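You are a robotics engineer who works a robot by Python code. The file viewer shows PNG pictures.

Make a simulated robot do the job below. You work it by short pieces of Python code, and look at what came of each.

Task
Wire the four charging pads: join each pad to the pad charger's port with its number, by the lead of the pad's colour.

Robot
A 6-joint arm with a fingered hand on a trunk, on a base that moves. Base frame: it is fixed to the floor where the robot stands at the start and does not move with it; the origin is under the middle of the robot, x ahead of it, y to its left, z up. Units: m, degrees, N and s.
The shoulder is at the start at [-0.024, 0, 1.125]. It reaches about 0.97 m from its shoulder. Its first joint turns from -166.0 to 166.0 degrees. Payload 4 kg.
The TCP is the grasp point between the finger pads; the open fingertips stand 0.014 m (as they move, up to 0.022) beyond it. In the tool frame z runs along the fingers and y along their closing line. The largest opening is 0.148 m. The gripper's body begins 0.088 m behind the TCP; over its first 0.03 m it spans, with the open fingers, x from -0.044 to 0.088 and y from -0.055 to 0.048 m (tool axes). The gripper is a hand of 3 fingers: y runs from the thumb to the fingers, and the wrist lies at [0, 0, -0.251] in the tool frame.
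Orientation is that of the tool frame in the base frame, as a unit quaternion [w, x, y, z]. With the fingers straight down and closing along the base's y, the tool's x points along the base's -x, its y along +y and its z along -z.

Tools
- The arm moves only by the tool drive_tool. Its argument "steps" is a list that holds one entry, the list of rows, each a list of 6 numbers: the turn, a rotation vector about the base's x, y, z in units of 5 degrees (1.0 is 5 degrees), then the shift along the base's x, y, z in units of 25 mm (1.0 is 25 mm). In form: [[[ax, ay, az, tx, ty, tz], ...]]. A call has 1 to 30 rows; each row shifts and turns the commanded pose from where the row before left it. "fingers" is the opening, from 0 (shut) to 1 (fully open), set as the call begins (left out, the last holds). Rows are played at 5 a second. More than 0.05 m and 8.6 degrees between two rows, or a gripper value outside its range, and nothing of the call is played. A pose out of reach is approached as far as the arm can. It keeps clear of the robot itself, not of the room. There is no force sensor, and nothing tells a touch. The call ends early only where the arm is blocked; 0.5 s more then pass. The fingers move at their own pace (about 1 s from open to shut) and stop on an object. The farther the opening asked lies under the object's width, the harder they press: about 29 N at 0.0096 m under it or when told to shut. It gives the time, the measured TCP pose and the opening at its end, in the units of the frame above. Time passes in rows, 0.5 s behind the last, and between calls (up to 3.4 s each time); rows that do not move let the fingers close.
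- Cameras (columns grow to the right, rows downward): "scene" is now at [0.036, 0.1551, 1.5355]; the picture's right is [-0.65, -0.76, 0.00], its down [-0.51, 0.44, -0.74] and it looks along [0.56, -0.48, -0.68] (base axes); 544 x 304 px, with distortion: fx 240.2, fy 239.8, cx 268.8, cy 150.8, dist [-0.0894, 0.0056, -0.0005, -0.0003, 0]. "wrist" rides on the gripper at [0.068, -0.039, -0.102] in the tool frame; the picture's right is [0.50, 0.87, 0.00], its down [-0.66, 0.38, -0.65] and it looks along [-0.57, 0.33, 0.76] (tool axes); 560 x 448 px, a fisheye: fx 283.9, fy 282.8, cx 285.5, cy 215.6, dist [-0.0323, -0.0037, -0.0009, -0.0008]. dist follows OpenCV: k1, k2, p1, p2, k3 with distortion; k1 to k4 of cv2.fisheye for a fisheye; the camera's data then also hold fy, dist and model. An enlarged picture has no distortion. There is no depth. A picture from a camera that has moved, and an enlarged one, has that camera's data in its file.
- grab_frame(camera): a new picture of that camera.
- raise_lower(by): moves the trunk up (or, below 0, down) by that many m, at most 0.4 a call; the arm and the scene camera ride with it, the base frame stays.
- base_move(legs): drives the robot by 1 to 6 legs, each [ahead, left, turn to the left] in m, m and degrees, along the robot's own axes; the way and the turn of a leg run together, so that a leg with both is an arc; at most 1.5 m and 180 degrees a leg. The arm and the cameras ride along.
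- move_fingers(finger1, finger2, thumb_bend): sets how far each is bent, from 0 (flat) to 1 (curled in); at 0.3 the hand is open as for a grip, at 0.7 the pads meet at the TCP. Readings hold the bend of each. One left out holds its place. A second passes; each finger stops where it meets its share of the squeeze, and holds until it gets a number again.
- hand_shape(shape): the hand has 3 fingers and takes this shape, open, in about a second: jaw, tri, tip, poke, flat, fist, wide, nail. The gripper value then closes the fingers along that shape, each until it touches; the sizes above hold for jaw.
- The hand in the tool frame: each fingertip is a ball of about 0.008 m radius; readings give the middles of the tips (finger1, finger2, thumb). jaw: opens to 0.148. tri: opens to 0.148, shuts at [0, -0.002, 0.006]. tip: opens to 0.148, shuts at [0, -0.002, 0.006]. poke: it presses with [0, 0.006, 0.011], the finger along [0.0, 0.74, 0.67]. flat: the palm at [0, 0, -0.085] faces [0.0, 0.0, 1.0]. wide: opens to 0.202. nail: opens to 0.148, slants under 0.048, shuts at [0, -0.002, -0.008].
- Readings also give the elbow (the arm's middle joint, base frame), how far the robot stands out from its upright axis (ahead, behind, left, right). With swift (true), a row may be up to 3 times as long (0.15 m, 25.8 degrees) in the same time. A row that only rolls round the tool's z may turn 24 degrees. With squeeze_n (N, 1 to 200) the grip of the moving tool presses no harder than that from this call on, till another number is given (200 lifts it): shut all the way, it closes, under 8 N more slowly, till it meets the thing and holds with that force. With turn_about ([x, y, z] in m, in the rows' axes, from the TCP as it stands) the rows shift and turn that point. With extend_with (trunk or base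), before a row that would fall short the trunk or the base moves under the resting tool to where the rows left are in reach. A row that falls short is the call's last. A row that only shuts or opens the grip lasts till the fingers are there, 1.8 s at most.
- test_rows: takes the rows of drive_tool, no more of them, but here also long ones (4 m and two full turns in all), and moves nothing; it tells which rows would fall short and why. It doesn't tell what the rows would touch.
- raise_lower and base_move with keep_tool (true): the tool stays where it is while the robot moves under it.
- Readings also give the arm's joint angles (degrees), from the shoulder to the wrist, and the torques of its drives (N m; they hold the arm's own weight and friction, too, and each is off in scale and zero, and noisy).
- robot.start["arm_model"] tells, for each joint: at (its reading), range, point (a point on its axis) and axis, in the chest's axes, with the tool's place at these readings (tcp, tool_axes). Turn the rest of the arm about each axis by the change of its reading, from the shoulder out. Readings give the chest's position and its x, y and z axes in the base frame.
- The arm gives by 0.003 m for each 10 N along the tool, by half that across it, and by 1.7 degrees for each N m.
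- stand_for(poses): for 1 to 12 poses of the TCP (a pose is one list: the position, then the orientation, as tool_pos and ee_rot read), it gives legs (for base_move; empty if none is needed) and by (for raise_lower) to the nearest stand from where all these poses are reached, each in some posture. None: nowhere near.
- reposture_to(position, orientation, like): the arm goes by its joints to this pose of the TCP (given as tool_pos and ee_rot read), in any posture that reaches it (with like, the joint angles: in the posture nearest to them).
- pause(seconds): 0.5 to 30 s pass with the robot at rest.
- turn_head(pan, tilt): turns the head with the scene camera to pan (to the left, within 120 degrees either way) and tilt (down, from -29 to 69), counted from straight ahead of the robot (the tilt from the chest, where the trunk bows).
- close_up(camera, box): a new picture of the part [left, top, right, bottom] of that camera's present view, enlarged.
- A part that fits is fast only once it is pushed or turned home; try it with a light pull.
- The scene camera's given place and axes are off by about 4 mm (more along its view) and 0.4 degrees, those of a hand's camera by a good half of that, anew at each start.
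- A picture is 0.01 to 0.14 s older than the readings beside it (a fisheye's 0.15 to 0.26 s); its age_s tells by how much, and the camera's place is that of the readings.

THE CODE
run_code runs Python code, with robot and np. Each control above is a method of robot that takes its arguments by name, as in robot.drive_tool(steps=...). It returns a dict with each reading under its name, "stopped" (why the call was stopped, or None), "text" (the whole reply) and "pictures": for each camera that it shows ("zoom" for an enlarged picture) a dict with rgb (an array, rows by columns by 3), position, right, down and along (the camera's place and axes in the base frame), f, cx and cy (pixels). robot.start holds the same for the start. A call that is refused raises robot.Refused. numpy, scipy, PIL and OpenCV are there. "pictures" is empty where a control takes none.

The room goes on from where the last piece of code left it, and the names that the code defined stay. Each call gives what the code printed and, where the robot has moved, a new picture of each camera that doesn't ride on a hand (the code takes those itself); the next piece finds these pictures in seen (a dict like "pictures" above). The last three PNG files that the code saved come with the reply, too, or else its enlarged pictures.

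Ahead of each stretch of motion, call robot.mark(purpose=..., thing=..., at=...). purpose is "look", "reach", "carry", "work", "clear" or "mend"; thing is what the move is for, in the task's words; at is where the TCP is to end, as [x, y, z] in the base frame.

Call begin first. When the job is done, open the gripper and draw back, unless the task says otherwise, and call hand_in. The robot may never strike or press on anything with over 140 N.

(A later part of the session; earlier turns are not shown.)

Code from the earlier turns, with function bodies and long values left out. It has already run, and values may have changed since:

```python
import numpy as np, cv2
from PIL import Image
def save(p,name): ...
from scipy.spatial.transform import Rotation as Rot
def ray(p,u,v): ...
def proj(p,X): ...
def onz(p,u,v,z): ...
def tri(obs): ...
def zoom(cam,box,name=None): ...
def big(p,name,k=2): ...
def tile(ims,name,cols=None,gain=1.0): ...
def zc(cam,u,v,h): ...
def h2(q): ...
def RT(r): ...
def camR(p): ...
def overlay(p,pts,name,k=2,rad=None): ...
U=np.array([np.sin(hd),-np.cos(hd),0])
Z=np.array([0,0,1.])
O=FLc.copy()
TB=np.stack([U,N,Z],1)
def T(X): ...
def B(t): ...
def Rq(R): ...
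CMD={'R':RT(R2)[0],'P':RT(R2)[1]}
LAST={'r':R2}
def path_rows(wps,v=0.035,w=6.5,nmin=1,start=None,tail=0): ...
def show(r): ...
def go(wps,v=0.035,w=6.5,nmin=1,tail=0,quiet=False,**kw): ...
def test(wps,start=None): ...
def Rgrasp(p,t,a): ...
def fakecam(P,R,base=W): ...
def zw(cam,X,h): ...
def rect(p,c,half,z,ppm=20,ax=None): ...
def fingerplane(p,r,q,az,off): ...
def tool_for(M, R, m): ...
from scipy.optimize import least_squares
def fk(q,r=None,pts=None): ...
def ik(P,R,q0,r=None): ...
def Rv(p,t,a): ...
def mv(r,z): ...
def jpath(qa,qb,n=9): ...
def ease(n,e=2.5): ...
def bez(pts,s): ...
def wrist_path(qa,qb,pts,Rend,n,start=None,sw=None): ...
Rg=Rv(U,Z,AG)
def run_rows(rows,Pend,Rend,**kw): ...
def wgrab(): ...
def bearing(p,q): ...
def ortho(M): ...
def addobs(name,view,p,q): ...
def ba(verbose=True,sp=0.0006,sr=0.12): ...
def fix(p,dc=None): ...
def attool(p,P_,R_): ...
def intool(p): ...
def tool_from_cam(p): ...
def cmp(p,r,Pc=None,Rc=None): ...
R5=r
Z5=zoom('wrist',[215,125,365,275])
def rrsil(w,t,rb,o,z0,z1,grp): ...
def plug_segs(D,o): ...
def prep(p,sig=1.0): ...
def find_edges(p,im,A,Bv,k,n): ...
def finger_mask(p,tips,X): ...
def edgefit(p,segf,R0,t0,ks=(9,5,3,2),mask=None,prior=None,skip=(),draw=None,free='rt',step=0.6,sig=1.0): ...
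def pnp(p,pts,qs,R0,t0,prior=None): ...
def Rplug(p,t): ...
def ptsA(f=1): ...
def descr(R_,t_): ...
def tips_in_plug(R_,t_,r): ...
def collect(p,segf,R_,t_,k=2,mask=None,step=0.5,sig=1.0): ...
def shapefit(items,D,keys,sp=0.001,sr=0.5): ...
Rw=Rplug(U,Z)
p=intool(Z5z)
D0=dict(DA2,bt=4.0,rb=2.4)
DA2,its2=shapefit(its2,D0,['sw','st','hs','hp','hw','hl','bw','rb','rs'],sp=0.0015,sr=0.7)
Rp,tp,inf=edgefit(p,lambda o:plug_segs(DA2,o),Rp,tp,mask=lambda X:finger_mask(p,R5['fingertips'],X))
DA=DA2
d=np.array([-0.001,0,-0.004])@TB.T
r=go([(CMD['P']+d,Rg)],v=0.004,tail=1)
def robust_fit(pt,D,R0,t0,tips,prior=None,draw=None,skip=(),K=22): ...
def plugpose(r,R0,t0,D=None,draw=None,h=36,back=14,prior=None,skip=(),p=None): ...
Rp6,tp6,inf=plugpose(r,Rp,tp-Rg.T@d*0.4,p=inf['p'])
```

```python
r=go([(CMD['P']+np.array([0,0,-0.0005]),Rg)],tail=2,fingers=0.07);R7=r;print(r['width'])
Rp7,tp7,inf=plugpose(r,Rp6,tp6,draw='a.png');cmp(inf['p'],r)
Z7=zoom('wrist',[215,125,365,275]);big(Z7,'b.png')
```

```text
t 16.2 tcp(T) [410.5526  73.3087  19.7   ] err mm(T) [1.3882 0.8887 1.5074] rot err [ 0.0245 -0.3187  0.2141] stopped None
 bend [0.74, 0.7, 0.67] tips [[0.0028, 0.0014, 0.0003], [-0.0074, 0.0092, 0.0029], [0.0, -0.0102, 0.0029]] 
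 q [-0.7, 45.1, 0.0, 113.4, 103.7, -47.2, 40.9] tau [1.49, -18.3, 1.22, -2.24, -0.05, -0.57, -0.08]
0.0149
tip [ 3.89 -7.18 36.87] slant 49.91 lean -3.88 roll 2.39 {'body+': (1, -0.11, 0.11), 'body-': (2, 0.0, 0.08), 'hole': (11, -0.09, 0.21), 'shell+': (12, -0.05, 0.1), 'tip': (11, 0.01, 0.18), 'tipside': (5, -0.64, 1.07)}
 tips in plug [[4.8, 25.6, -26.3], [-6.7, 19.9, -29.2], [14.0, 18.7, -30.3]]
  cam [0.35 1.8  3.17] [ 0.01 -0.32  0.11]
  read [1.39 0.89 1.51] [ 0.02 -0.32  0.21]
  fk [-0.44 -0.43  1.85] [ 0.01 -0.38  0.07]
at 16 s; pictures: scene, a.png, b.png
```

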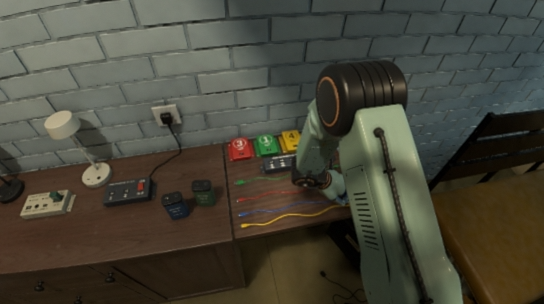

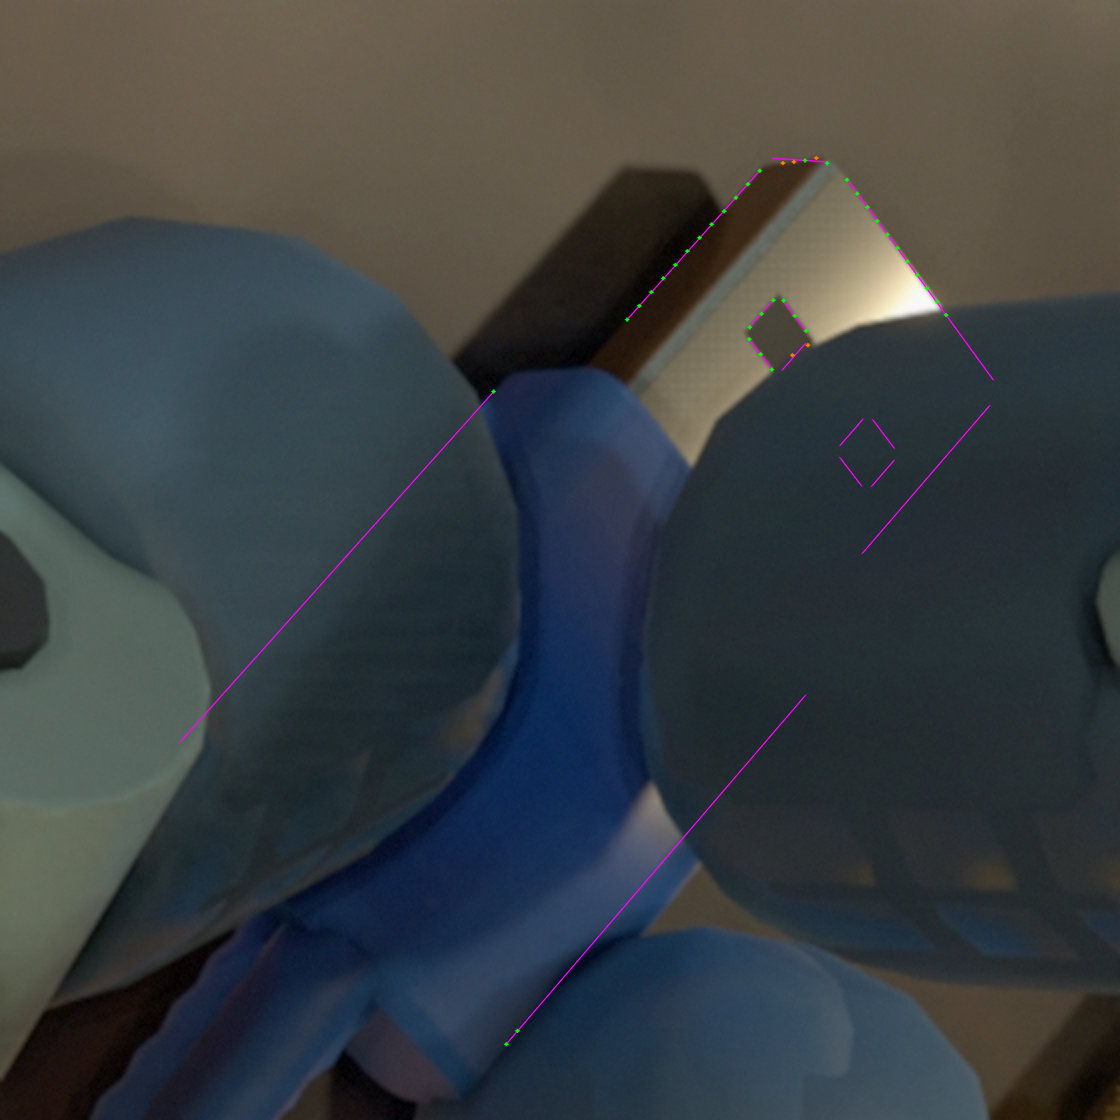

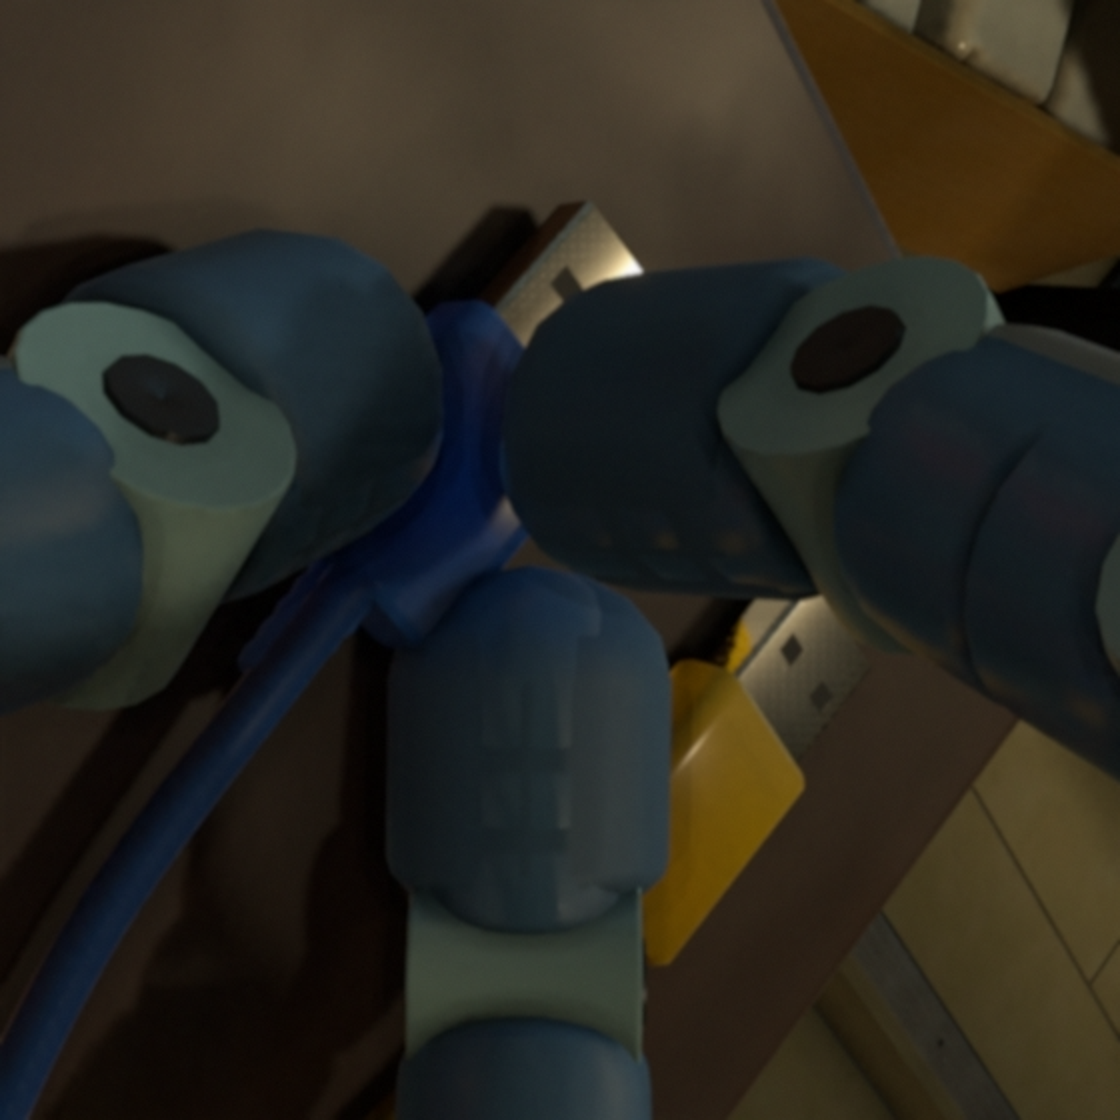

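```python
for a in (65,70,75,80,85):
    R_=Rv(U,Z,a);P_=tool_for(B([0.405,0.073,0.01]),R_,mv(0.0185,-0.008))
    print(a,ik(P_,R_,[0,40,0,110,130,-30,20]),ik(P_,R_,[0,40,0,110,-40,30,170]))
for n_ in (0.034,0.128):
    R_=Rv(U,Z,78);P_=tool_for(B([0.405,n_,0.01]),R_,mv(0.0185,-0.008))
    print(n_,ik(P_,R_,[0,40,0,110,130,-30,20]),ik(P_,R_,[0,40,0,110,-40,30,170]))
S7=zw('scene',B([0.39,0.06,0.01]),26);big(S7,'b.png')
```

```text
65 (array([  9.5,  40.2,   0. , 113.7, 119.5, -27.1,  17.1]), 0.0) (array([  9.5,  40.2,   0. , 113.7, -60.5,  27.1, 197.2]), 0.0)
70 (array([ 11.9,  39.5,   0. , 113.2, 129.5, -23.6,   5.4]), 0.0) (array([ 11.9,  39.5,   0. , 113.3, -50.6,  23.6, 185.5]), 0.0)
75 (array([ 14.4,  39.2,   0. , 112.5, 142.9, -21.2,  -9.6]), 0.0) (array([ 14.4,  39.2,   0. , 112.5, -37.2,  21.2, 170.5]), 0.0)
80 (array([ 16.9,  39.2,   0. , 111.4, 158.6, -20.5, -26.9]), 0.0) (array([ 16.9,  39.1,   0. , 111.5, -21.5,  20.5, 153.1]), 0.0)
85 (array([ 19.3,  39.5,   0. , 110.1, 174. , -21.7, -43.8]), 0.0) (array([ 19.3,  39.5,   0. , 110.1,  -6. ,  21.7, 136.2]), 0.0)
0.034 (array([ 17.3,  36.7,   0. , 119.3, 144.6, -16. , -13.3]), 0.0) (array([ 17.3,  36.6,   0. , 119.3, -35.4,  16. , 166.8]), 0.0)
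0.128 (array([ 14.2,  43.3,   0. , 100.5, 158.5, -27.5, -25.2]), 0.0) (array([ 14.2,  43.3,   0. , 100.6, -21.6,  27.5, 154.8]), 0.0)
at 16 s; pictures: b.png
```

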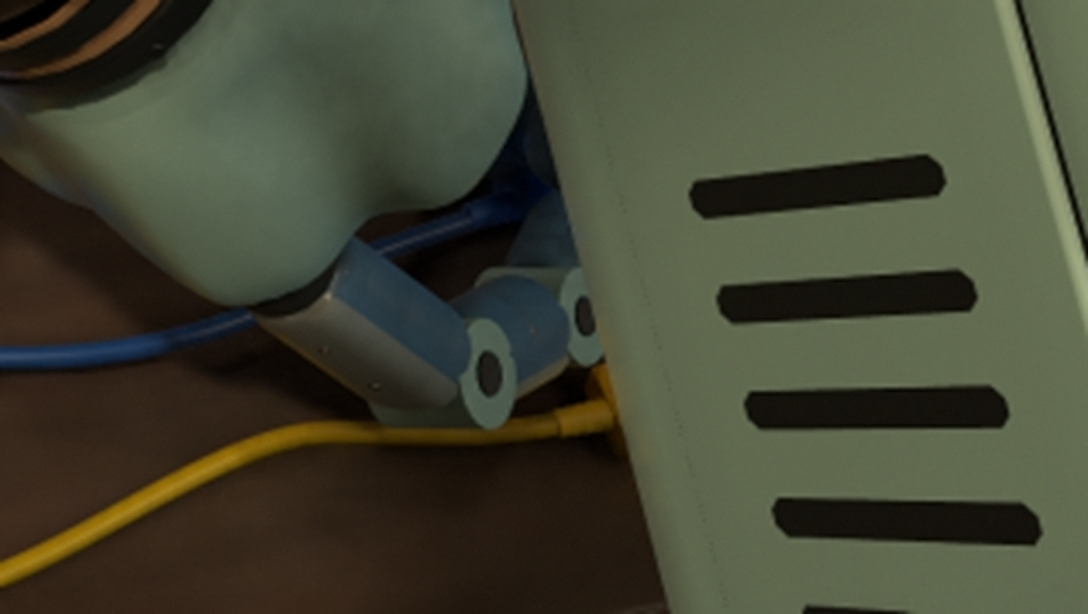

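```python
pt=intool(Z7);p5=intool(Z5)
# the yellow plug as a fixed mark for the hand's own motion
Ry=Rp.copy();ty=tp+Rg.T@(B([0.4367,0.0337,0.004])-B([0.4357,0.0735,0.004]))
print(proj(p5,ty+np.array(ptsA())/1000@Ry.T)*2)
Ry5,ty5=pnp(p5,ptsA()[2:],[h2(q) for q in [(751,650),(781,694)]],Ry,ty,prior=lambda Rr,tt:list(Rot.from_matrix(Rr@Ry.T).as_rotvec()/0.005)+[(tt-ty)@(Rg.T@Z)/0.0002])
Ry7,ty7=pnp(pt,ptsA()[2:],[h2(q) for q in [(792,650),(821,695)]],Ry,ty,prior=lambda Rr,tt:list(Rot.from_matrix(Rr@Ry.T).as_rotvec()/0.005)+[(tt-ty)@(Rg.T@Z)/0.0002-0.002/0.0002])
print('table moved in hand',(Rg@(ty7-ty5))@TB*1000)
pz=intool(inf['p'])
pts=[[5.83,2.3,0],[5.83,-2.3,0],[2.98,2.3,-5.81]];qs=[(830,160),(762,166),(779,333)]
for nm,hgt in [('on table',0.002),('lifted',0.006)]:
    R_,t_=pnp(pz,pts,[h2(q) for q in qs],Rp,tp+Rg.T@Z*hgt,prior=lambda Rr,tt:[((tt-tp)@(Rg.T@Z)-hgt)/0.0002]+list(Rot.from_matrix(Rr@Rp.T).as_rotvec()/0.03))
    print(nm,descr(R_,t_),(Rg@(t_-tp))@TB*1000,tips_in_plug(R_,t_,R7).round(1).tolist())
def drawplug(pt,D,R_,t_,name=None,im=None,col=(255,0,255)):
    im=cv2.resize(np.clip(255*(pt['rgb']/255.)**0.55,0,255).astype(np.uint8),None,fx=2,fy=2,interpolation=cv2.INTER_CUBIC) if im is None else im
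    def ring(w,t,rb,z):
        return np.array([[sx*(w-rb)+rb*np.cos(a),sy*(t-rb)+rb*np.sin(a),z] for k,(sx,sy) in enumerate([(1,1),(-1,1),(-1,-1),(1,-1)]) for a in np.linspace(k*np.pi/2,(k+1)*np.pi/2,5)])
    for rg in [ring(D['sw'],D['st'],D['rs'],0),ring(D['sw'],D['st'],D['rs'],-D['sl']),ring(D['bw'],D['bt'],D['rb'],-D['sl']-.6),ring(D['bw'],D['bt'],D['rb'],-D['sl']-D['bl']+.6),ring(2.7,2.7,2.7,-D['sl']-D['bl']),ring(2.3,2.3,2.3,-D['sl']-D['bl']-9)]:
        q=(proj(pt,t_+rg/1000@R_.T)+.5)*2-.5;cv2.polylines(im,[(q*16).astype(np.int32)],True,col,1,cv2.LINE_AA,4)
    if name: Image.fromarray(im).save(name)
    return im
R_,t_=pnp(pz,pts,[h2(q) for q in qs],Rp,tp+Rg.T@Z*0.002,prior=lambda Rr,tt:[((tt-tp)@(Rg.T@Z)-0.002)/0.0002]+list(Rot.from_matrix(Rr@Rp.T).as_rotvec()/0.03))
drawplug(pt,DA,R_,t_,'a.png');
Z7b=zoom('wrist',[215,125,365,275]);big(Z7b,'b.png')
```

```text
[[771.0301 573.5576]
 [827.585  666.2683]
 [745.1193 648.4054]
 [774.5154 694.197 ]]
table moved in hand [ 2.174  -1.8685  2.0044]
on table tip [ 2.29 -7.78 33.01] slant 45.51 lean -0.91 roll 4.28 [ 4.0088 -2.5053  1.9625] [[1.4, 20.2, -26.2], [-10.0, 14.1, -28.1], [10.6, 13.3, -30.1]]
lifted tip [ 0.24 -8.87 28.52] slant 45.18 lean -0.16 roll 5.42 [ 1.606  -0.4567  5.9089] [[-1.0, 15.9, -24.0], [-12.3, 9.5, -25.7], [8.3, 9.2, -27.9]]
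at 16 s; pictures: a.png, b.png
```

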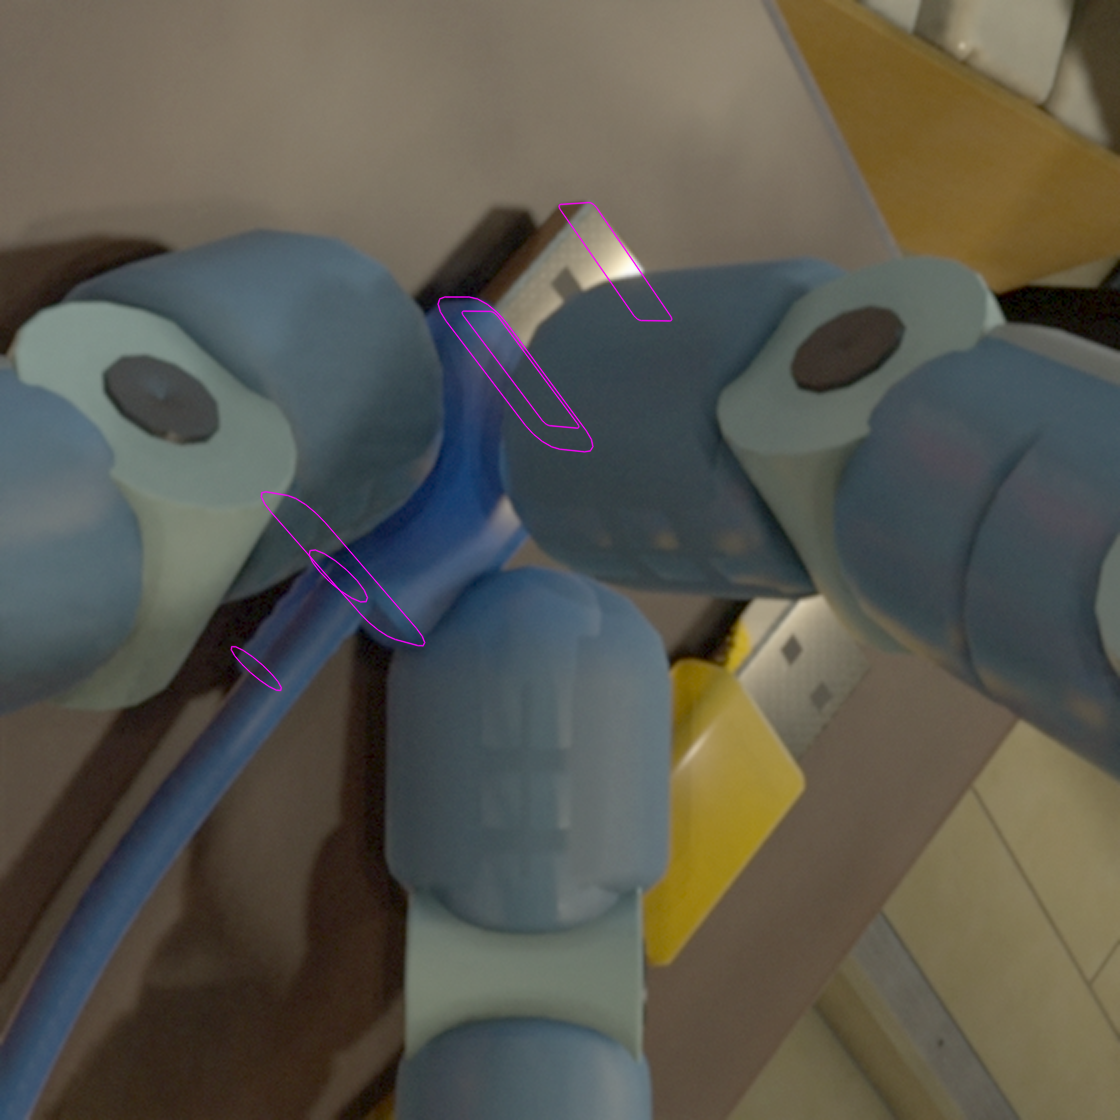

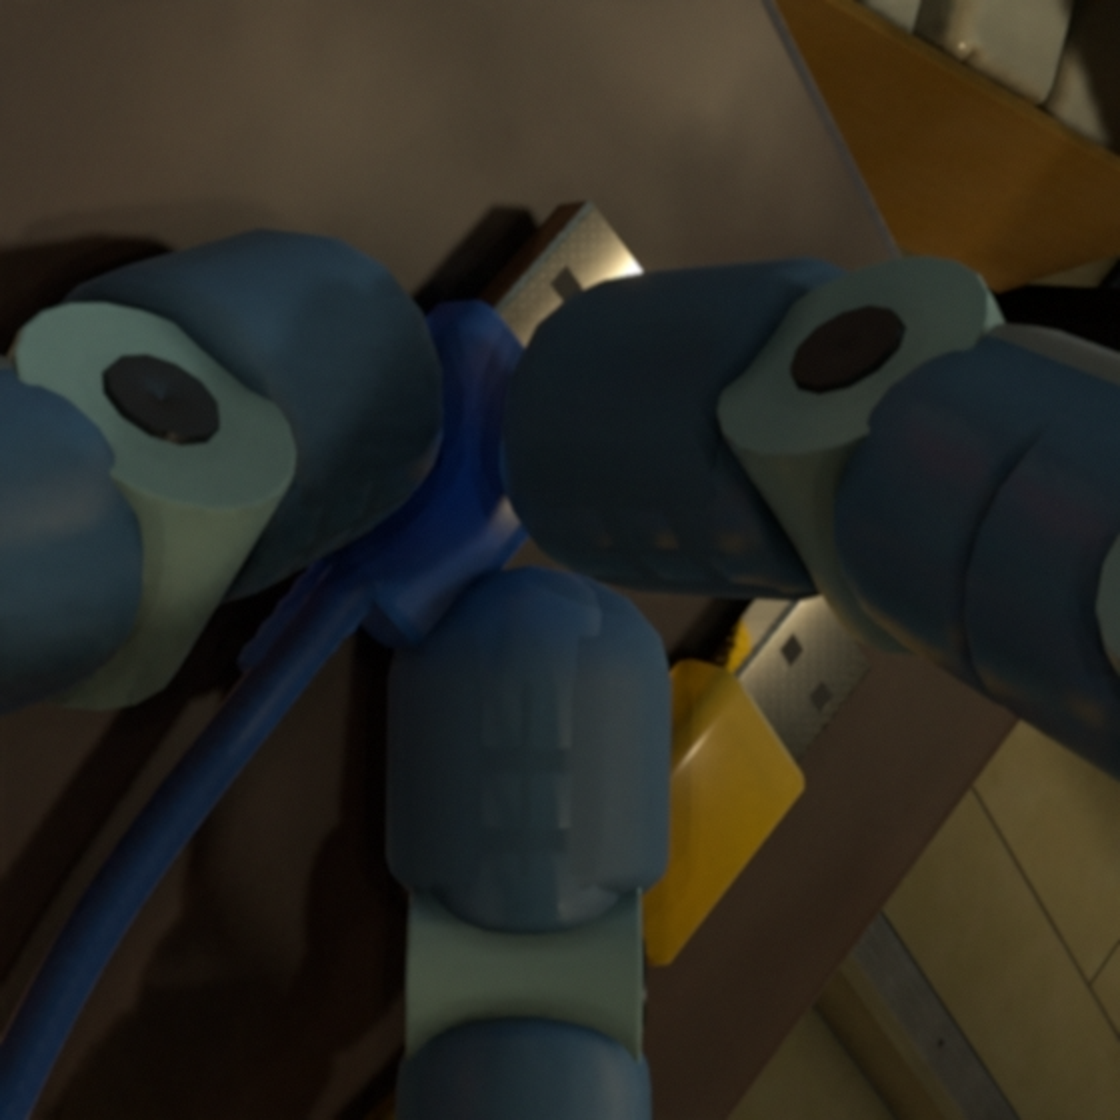

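```python
AG=73
Rg=Rv(U,Z,AG)
Mg=B([0.4065,0.0765,0.010])
Pg=tool_for(Mg,Rg,mv(0.0185,-0.008));Ph=Pg+np.array([0,0,0.03])
robot.mark(purpose='mend',thing='wide plug of the blue lead',at=list(map(float,Pg)))
rows=[[0.]*6]+path_rows([(CMD['P']+[0,0,0.012],CMD['R']),(Ph,Rg)],v=0.012,w=6)
print(robot.test_rows(steps=[rows])['text'])
r=run_rows(rows,Ph,Rg,fingers=0.21)
r=robot.hand_shape(shape='nail');show(r);LAST['r']=r
r=go([(Ph-[0,0,0.014],Rg)],v=0.006,fingers=0.225,tail=1);R8=r;print(r['width'],r['shape'])
W8=wgrab();Z8=zoom('wrist',[190,115,390,315]);big(Z8,'a.png');big(W8,'b.png')
S8=zw('scene',B([0.39,0.07,0.03]),34);big(S8,'c.png')
```

```text
every row is in reach
fingertips at the last pose, as now bent (base frame): [[0.524, -0.512, 0.836], [0.514, -0.506, 0.832], [0.534, -0.509, 0.831]]
t 19.5 tcp(T) [417.2547  75.6715  35.9   ] err mm(T) [-0.4301 -0.8285  0.846 ] rot err [ 0.0171 -0.1973  0.0631] stopped None
 bend [0.62, 0.61, 0.62] tips [[0.0201, 0.0106, 0.006], [-0.0208, 0.0122, 0.0069], [0.0002, -0.0225, 0.006]] 
 q [13.5, 35.3, 0.0, 113.4, 141.7, -24.6, -8.5] tau [1.83, -19.35, 0.14, -3.34, -0.24, -0.24, -0.01]
t 20.4 tcp(T) [417.2839  75.5758  35.8   ] err mm(T) [-0.4009 -0.9242  0.746 ] rot err [-0.1299 -0.2612  0.0411] stopped None
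 bend [0.31, 0.31, 0.33] tips [[0.0696, 0.0399, 0.0061], [-0.0704, 0.0393, 0.006], [0.0, -0.0809, 0.0056]] 
 q [13.5, 35.3, 0.0, 113.5, 141.7, -24.6, -8.5] tau [1.79, -19.37, 0.55, -3.82, -0.17, -0.28, -0.08]
t 22.0 tcp(T) [416.835  75.334  23.5  ] err mm(T) [-0.8498 -1.166   2.446 ] rot err [ 0.2874 -0.0667  0.2663] stopped None
 bend [0.59, 0.59, 0.48] tips [[0.0287, 0.0173, -0.0049], [-0.0292, 0.0169, -0.0042], [-0.0002, -0.0488, 0.0058]] 
 q [13.5, 36.9, 0.0, 113.3, 139.7, -23.2, -6.2] tau [2.15, -17.73, 0.32, -2.72, -0.15, -0.68, -0.13]
0.0677 nail
at 23 s; pictures: scene, a.png, b.png, c.png
```

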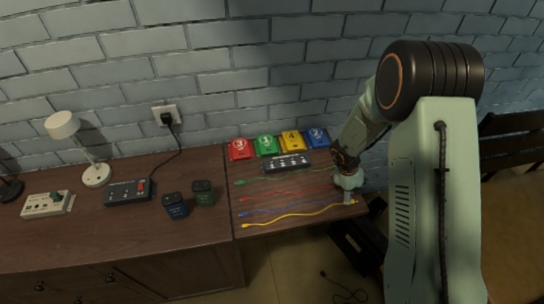

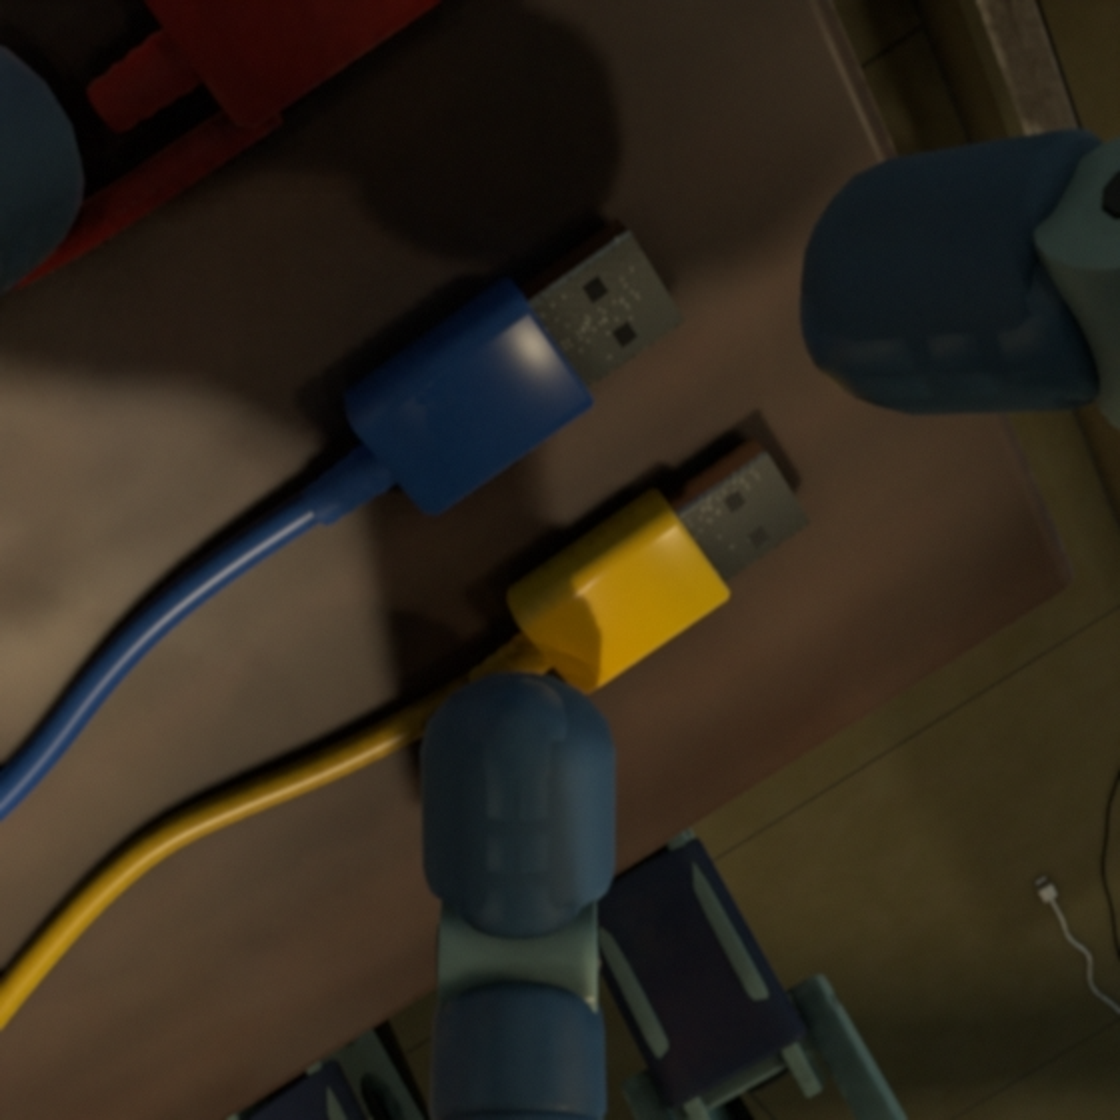

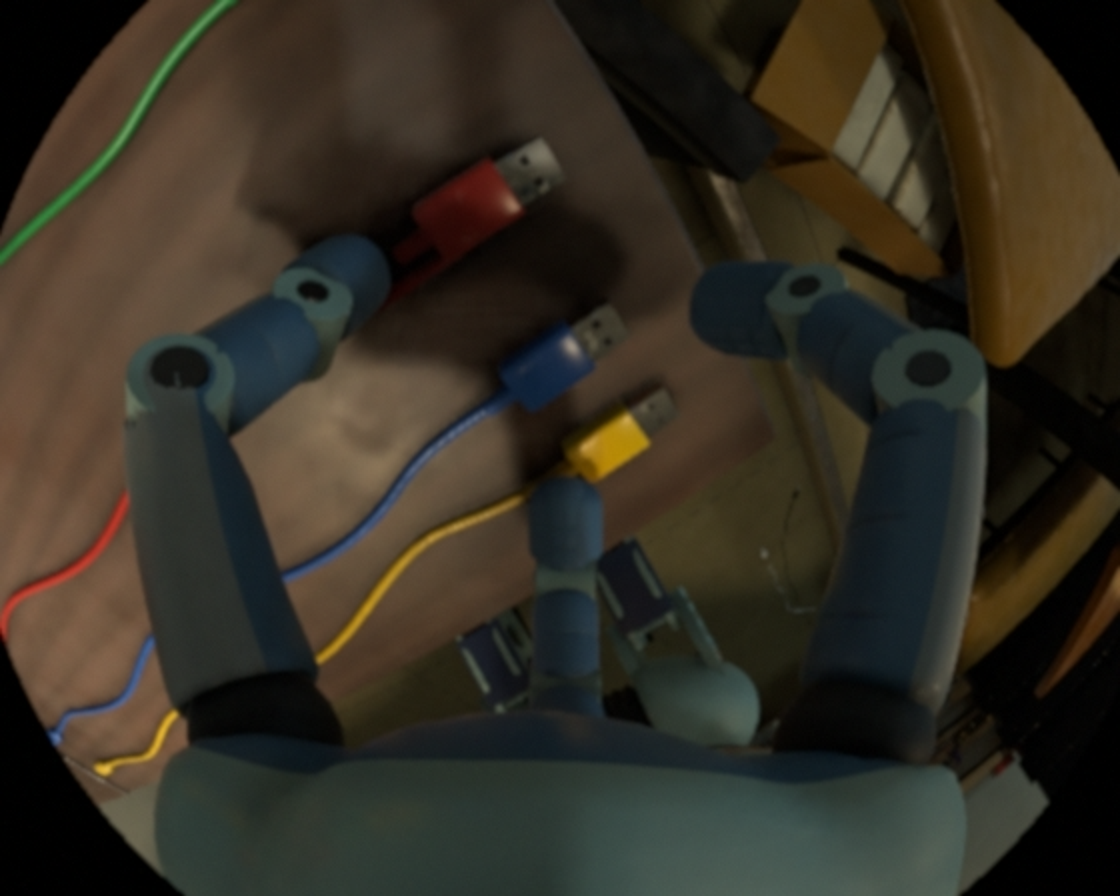

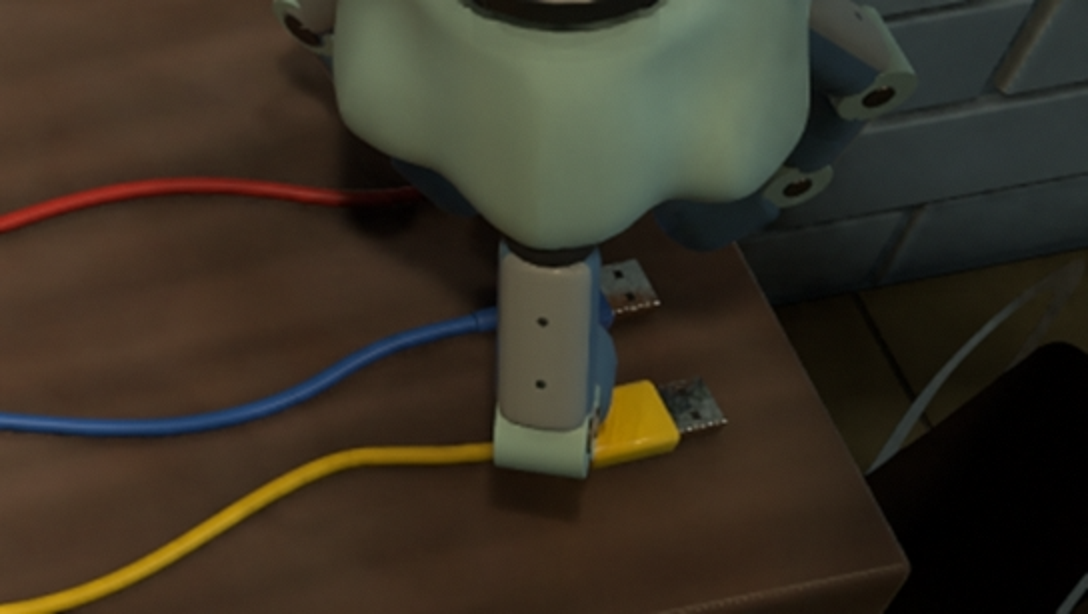

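```python
r=go([(Ph-[0,0,0.006],Rg)],v=0.006,tail=3);R8=r;print(r['width'],r['shape'])
W8=wgrab();Z8=zoom('wrist',[190,115,390,315]);big(Z8,'a.png');big(W8,'b.png')
S8=zw('scene',B([0.39,0.07,0.03]),34);big(S8,'c.png')
```

```text
t 23.8 tcp(T) [418.1208  74.8906  30.4   ] err mm(T) [ 0.4361 -1.6094  1.346 ] rot err [-0.1299 -0.2612  0.0411] stopped None
 bend [0.66, 0.66, 0.54] tips [[0.0209, 0.011, -0.0073], [-0.0209, 0.013, -0.0081], [-0.0002, -0.0245, -0.0089]] 
 q [13.5, 36.0, 0.0, 113.3, 140.9, -24.1, -7.7] tau [2.16, -19.2, 0.79, -3.6, -0.18, -0.3, -0.02]
0.0332 nail
at 24 s; pictures: scene, a.png, b.png, c.png
```

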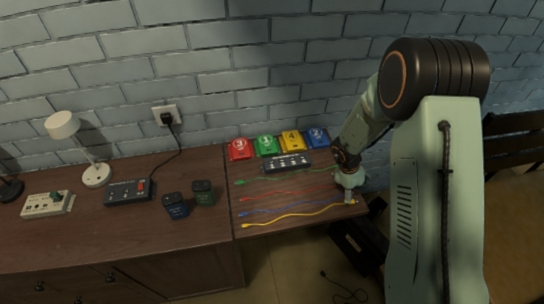

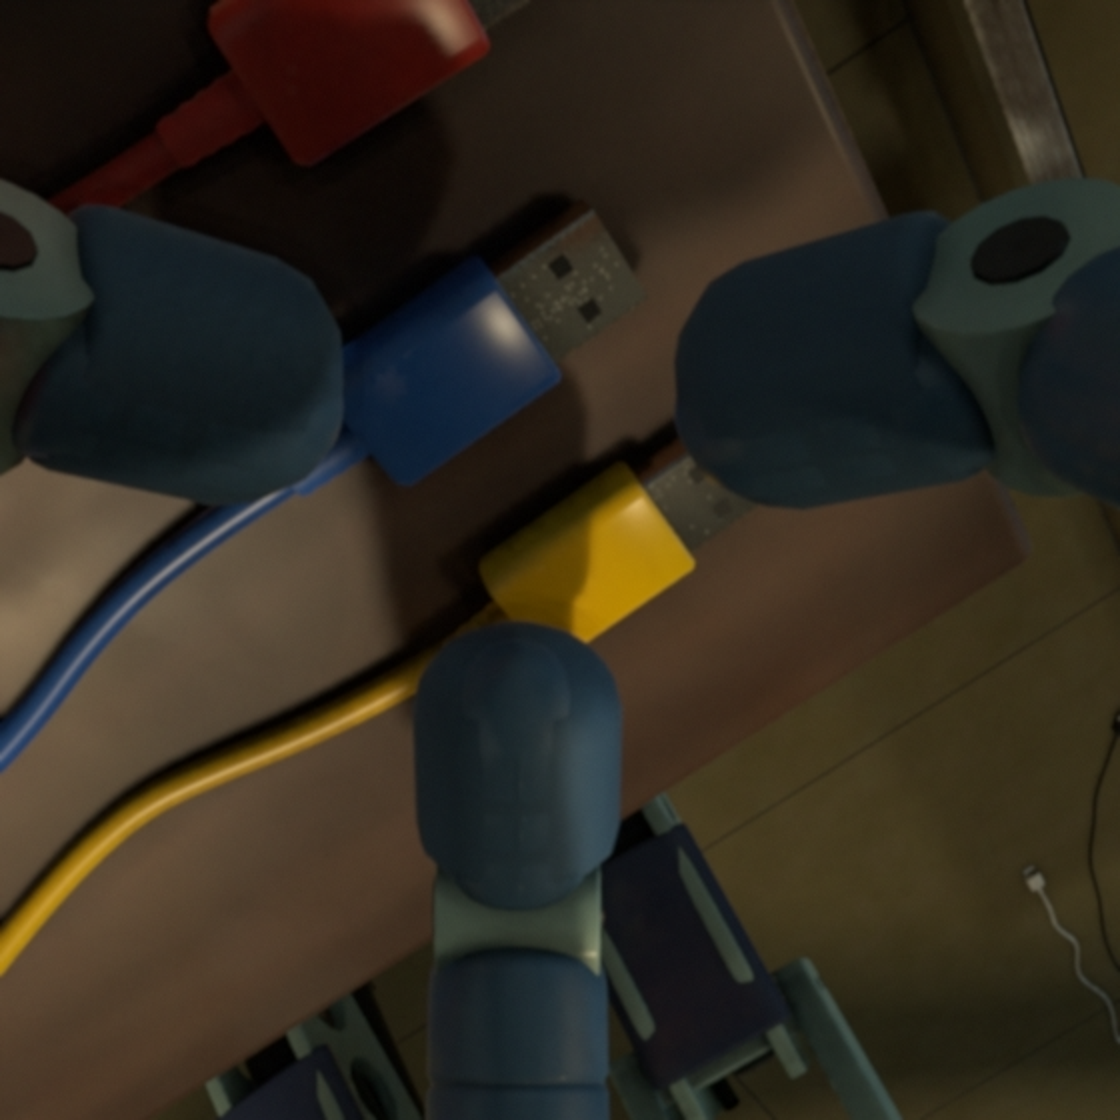

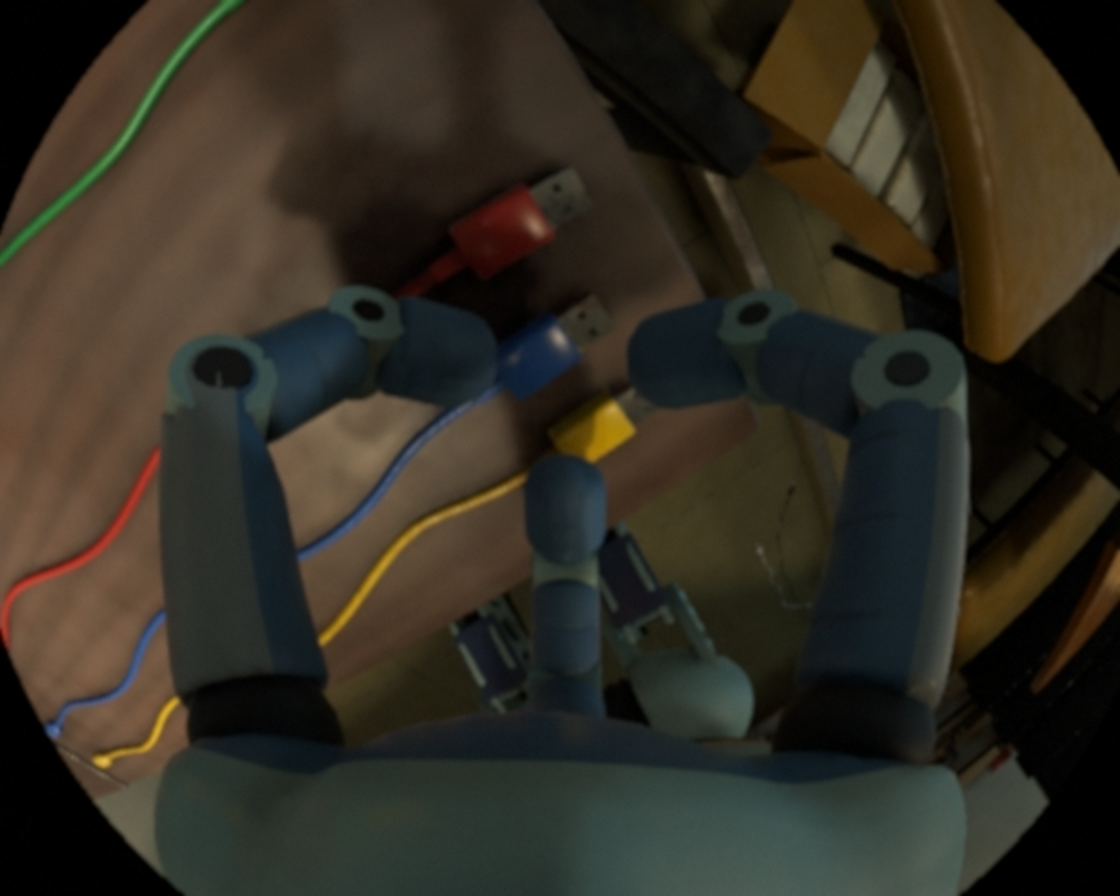

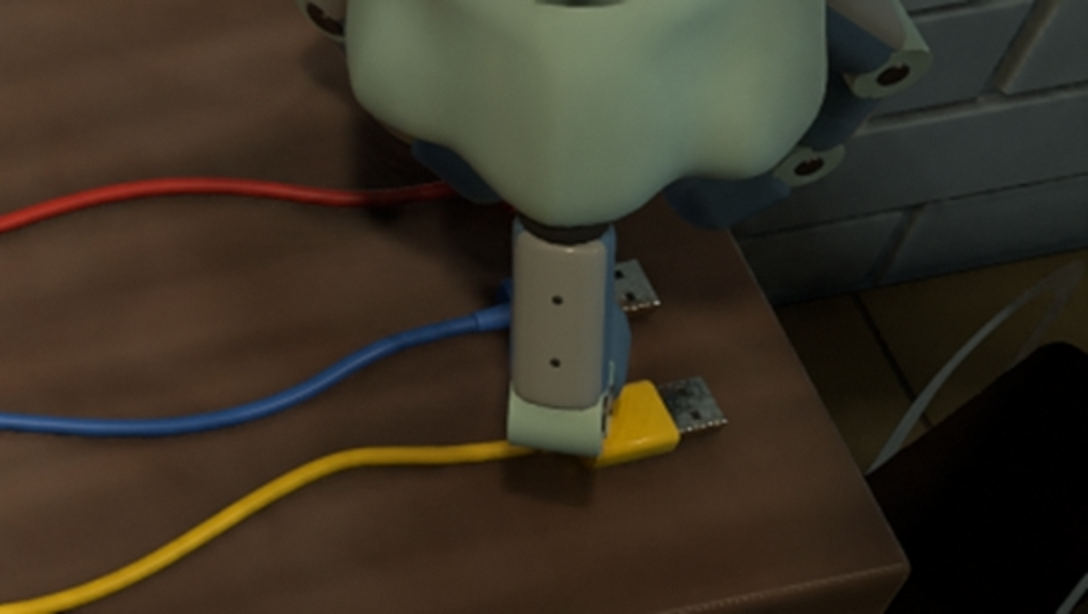

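```python
pt=intool(Z8)
up=Rg.T@Z
def on_table_fit(p,pts,qs,R0,h,D=DA):
    """plug lying flat: solve u,n,yaw in the world (p: world-placed picture)"""
    pts=np.array(pts,float)/1000
    def pose(x): return Rot.from_rotvec(Z*x[2]).as_matrix()@R0,B([x[0],x[1],h])
    c=T(onz(p,*qs[0],O[2]+h))
    s=least_squares(lambda x:(proj(p,pose(x)[1]+pts@pose(x)[0].T)-np.array(qs)).ravel(),[c[0],c[1],0.])
    return pose(s.x)
def wdesc(R_,t_):
    p=R_[:,2]@TB;x=R_[:,0]@TB;y=R_[:,1]@TB
    return 'tip %s axis %s (yaw %.1f) top %s'%((T(t_)*1000).round(2),p.round(3),np.degrees(np.arctan2(p[1],p[0])),y.round(3))
pw=attool(Z8,CMD['P'],CMD['R'])
Rb,tb=on_table_fit(pw,ptsA(),[h2(q) for q in [(594,212),(647,297),(560,267),(589,311)]],Rw,0.004)
print(wdesc(Rb,tb))
Rp8,tp8,inf=plugpose(r,Rg.T@Rb,Rg.T@(tb-CMD['P']),draw='a.png');cmp(inf['p'],r)
print('blue',wdesc(Rg@Rp8,CMD['P']+Rg@tp8))
pww=attool(W8,CMD['P'],CMD['R'])
for nm,qs in [('red',[(573,168),(594,203),(455,228),(484,279)]),('yellow',[(552,432),(592,463)])]:
    print(nm,[(T(onz(pww,*h2(q),O[2]+0.006))*1000).round(1) for q in qs])
def fp(p,q,az,off):
    o,d=ray(intool(p),*q);e=np.array([np.cos(np.radians(az)),np.sin(np.radians(az)),0]);m=np.array([-e[1],e[0],0])
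    s=(off-o@m)/(d@m);X=o+s*d;return (np.array([X@e,X[2]])*1000).round(1)
for nm,q,az,off in [('f1 DIP',(753,314),30,-0.0095),('f1 PIP',(906,368),30,-0.0105),('th DIP',(368,310),-90,0.0105),('th PIP',(222,368),-90,0.0115)]:
    print(nm,fp(W8,h2(q),az,off))
```

```text
tip [436.78  76.38   4.  ] axis [1.    0.024 0.   ] (yaw 1.4) top [0. 0. 1.]
tip [  0.58 -10.67  30.46] slant 72.72 lean -1.37 roll -0.11 {'body+': (24, 0.1, 0.18), 'body-': (28, 0.01, 0.12), 'hole': (24, -0.23, 0.23), 'shell+': (12, -0.76, 0.76), 'shell-': (12, 0.1, 0.69), 'tip': (16, 0.17, 0.17), 'tipside': (6, -0.05, 0.15)}
 tips in plug [[1.6, 39.9, 1.2], [-20.3, 30.2, -33.2], [22.6, 30.7, -33.2]]
  cam [ 0.85 -0.47  1.32] [-0.07 -0.14  0.18]
  read [ 0.44 -1.61  1.35] [-0.13 -0.26  0.04]
  fk [-0.5  -1.92  0.82] [-0.02 -0.19  0.23]
blue tip [436.79  75.92   3.04] axis [ 1.     0.024 -0.005] (yaw 1.4) top [ 0.005 -0.002  1.   ]
red [array([448.6, 113.6,   6. ]), array([448.5, 103.2,   6. ]), array([417.7, 117. ,   6. ]), array([416. , 102.3,   6. ])]
yellow [array([406. ,  54.3,   6. ]), array([409.7,  37. ,   6. ])]
f1 DIP [ 43.9 -16.2]
f1 PIP [ 60.6 -45.3]
th DIP [ 45.9 -18.3]
th PIP [ 60.4 -46.9]
at 24 s; pictures: a.png
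```

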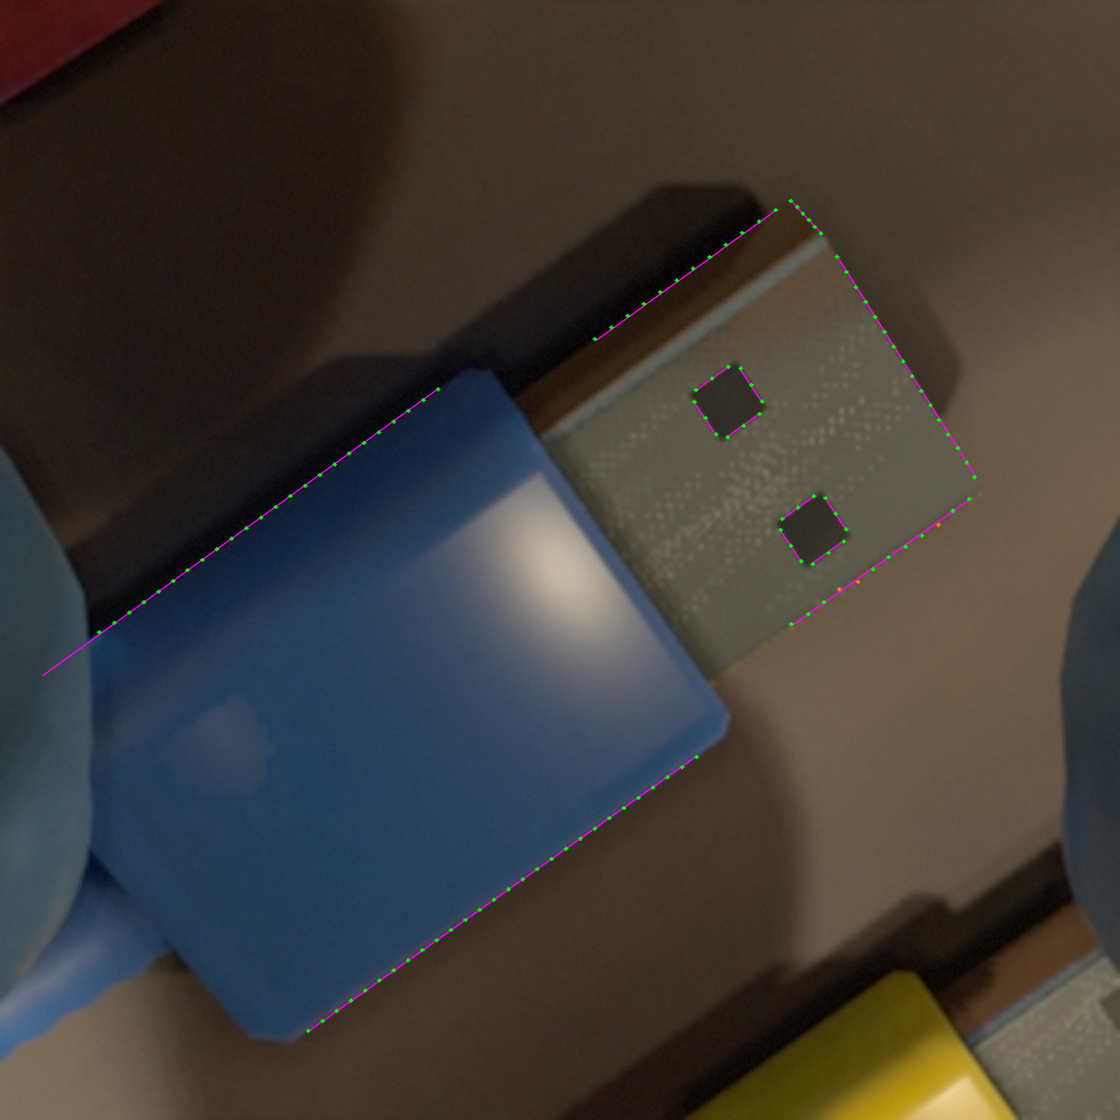

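```python
Rr_,tr_=on_table_fit(pww,ptsA()[:2],[h2(q) for q in [(573,168),(594,203)]],Rw,0.0035)
Rr8,tr8,inf=plugpose(r,Rg.T@Rr_,Rg.T@(tr_-CMD['P']),draw='a.png',h=42)
print('red',wdesc(Rg@Rr8,CMD['P']+Rg@tr8))
Zy=zc('wrist',298,216,40)
tile([Zy,zoom('wrist',[150,120,290,260])],'b.png',2,1.6)
```

```text
tip [-31.41 -21.95  33.43] slant 72.59 lean 2.60 roll -0.53 {'body+': (28, 0.05, 0.17), 'body-': (28, -0.02, 0.08), 'hole': (24, -0.15, 0.2), 'shell+': (12, -0.52, 0.52), 'shell-': (12, 0.49, 0.49), 'tip': (16, 0.21, 0.21), 'tipside': (5, 0.31, 0.6)}
 tips in plug [[-30.6, 39.6, -9.2], [-54.8, 30.1, -42.0], [-12.1, 30.2, -45.0]]
red tip [448.45 107.91   3.5 ] axis [ 0.999 -0.045 -0.007] (yaw -2.6) top [ 0.007 -0.009  1.   ]
at 24 s; pictures: a.png, b.png
```

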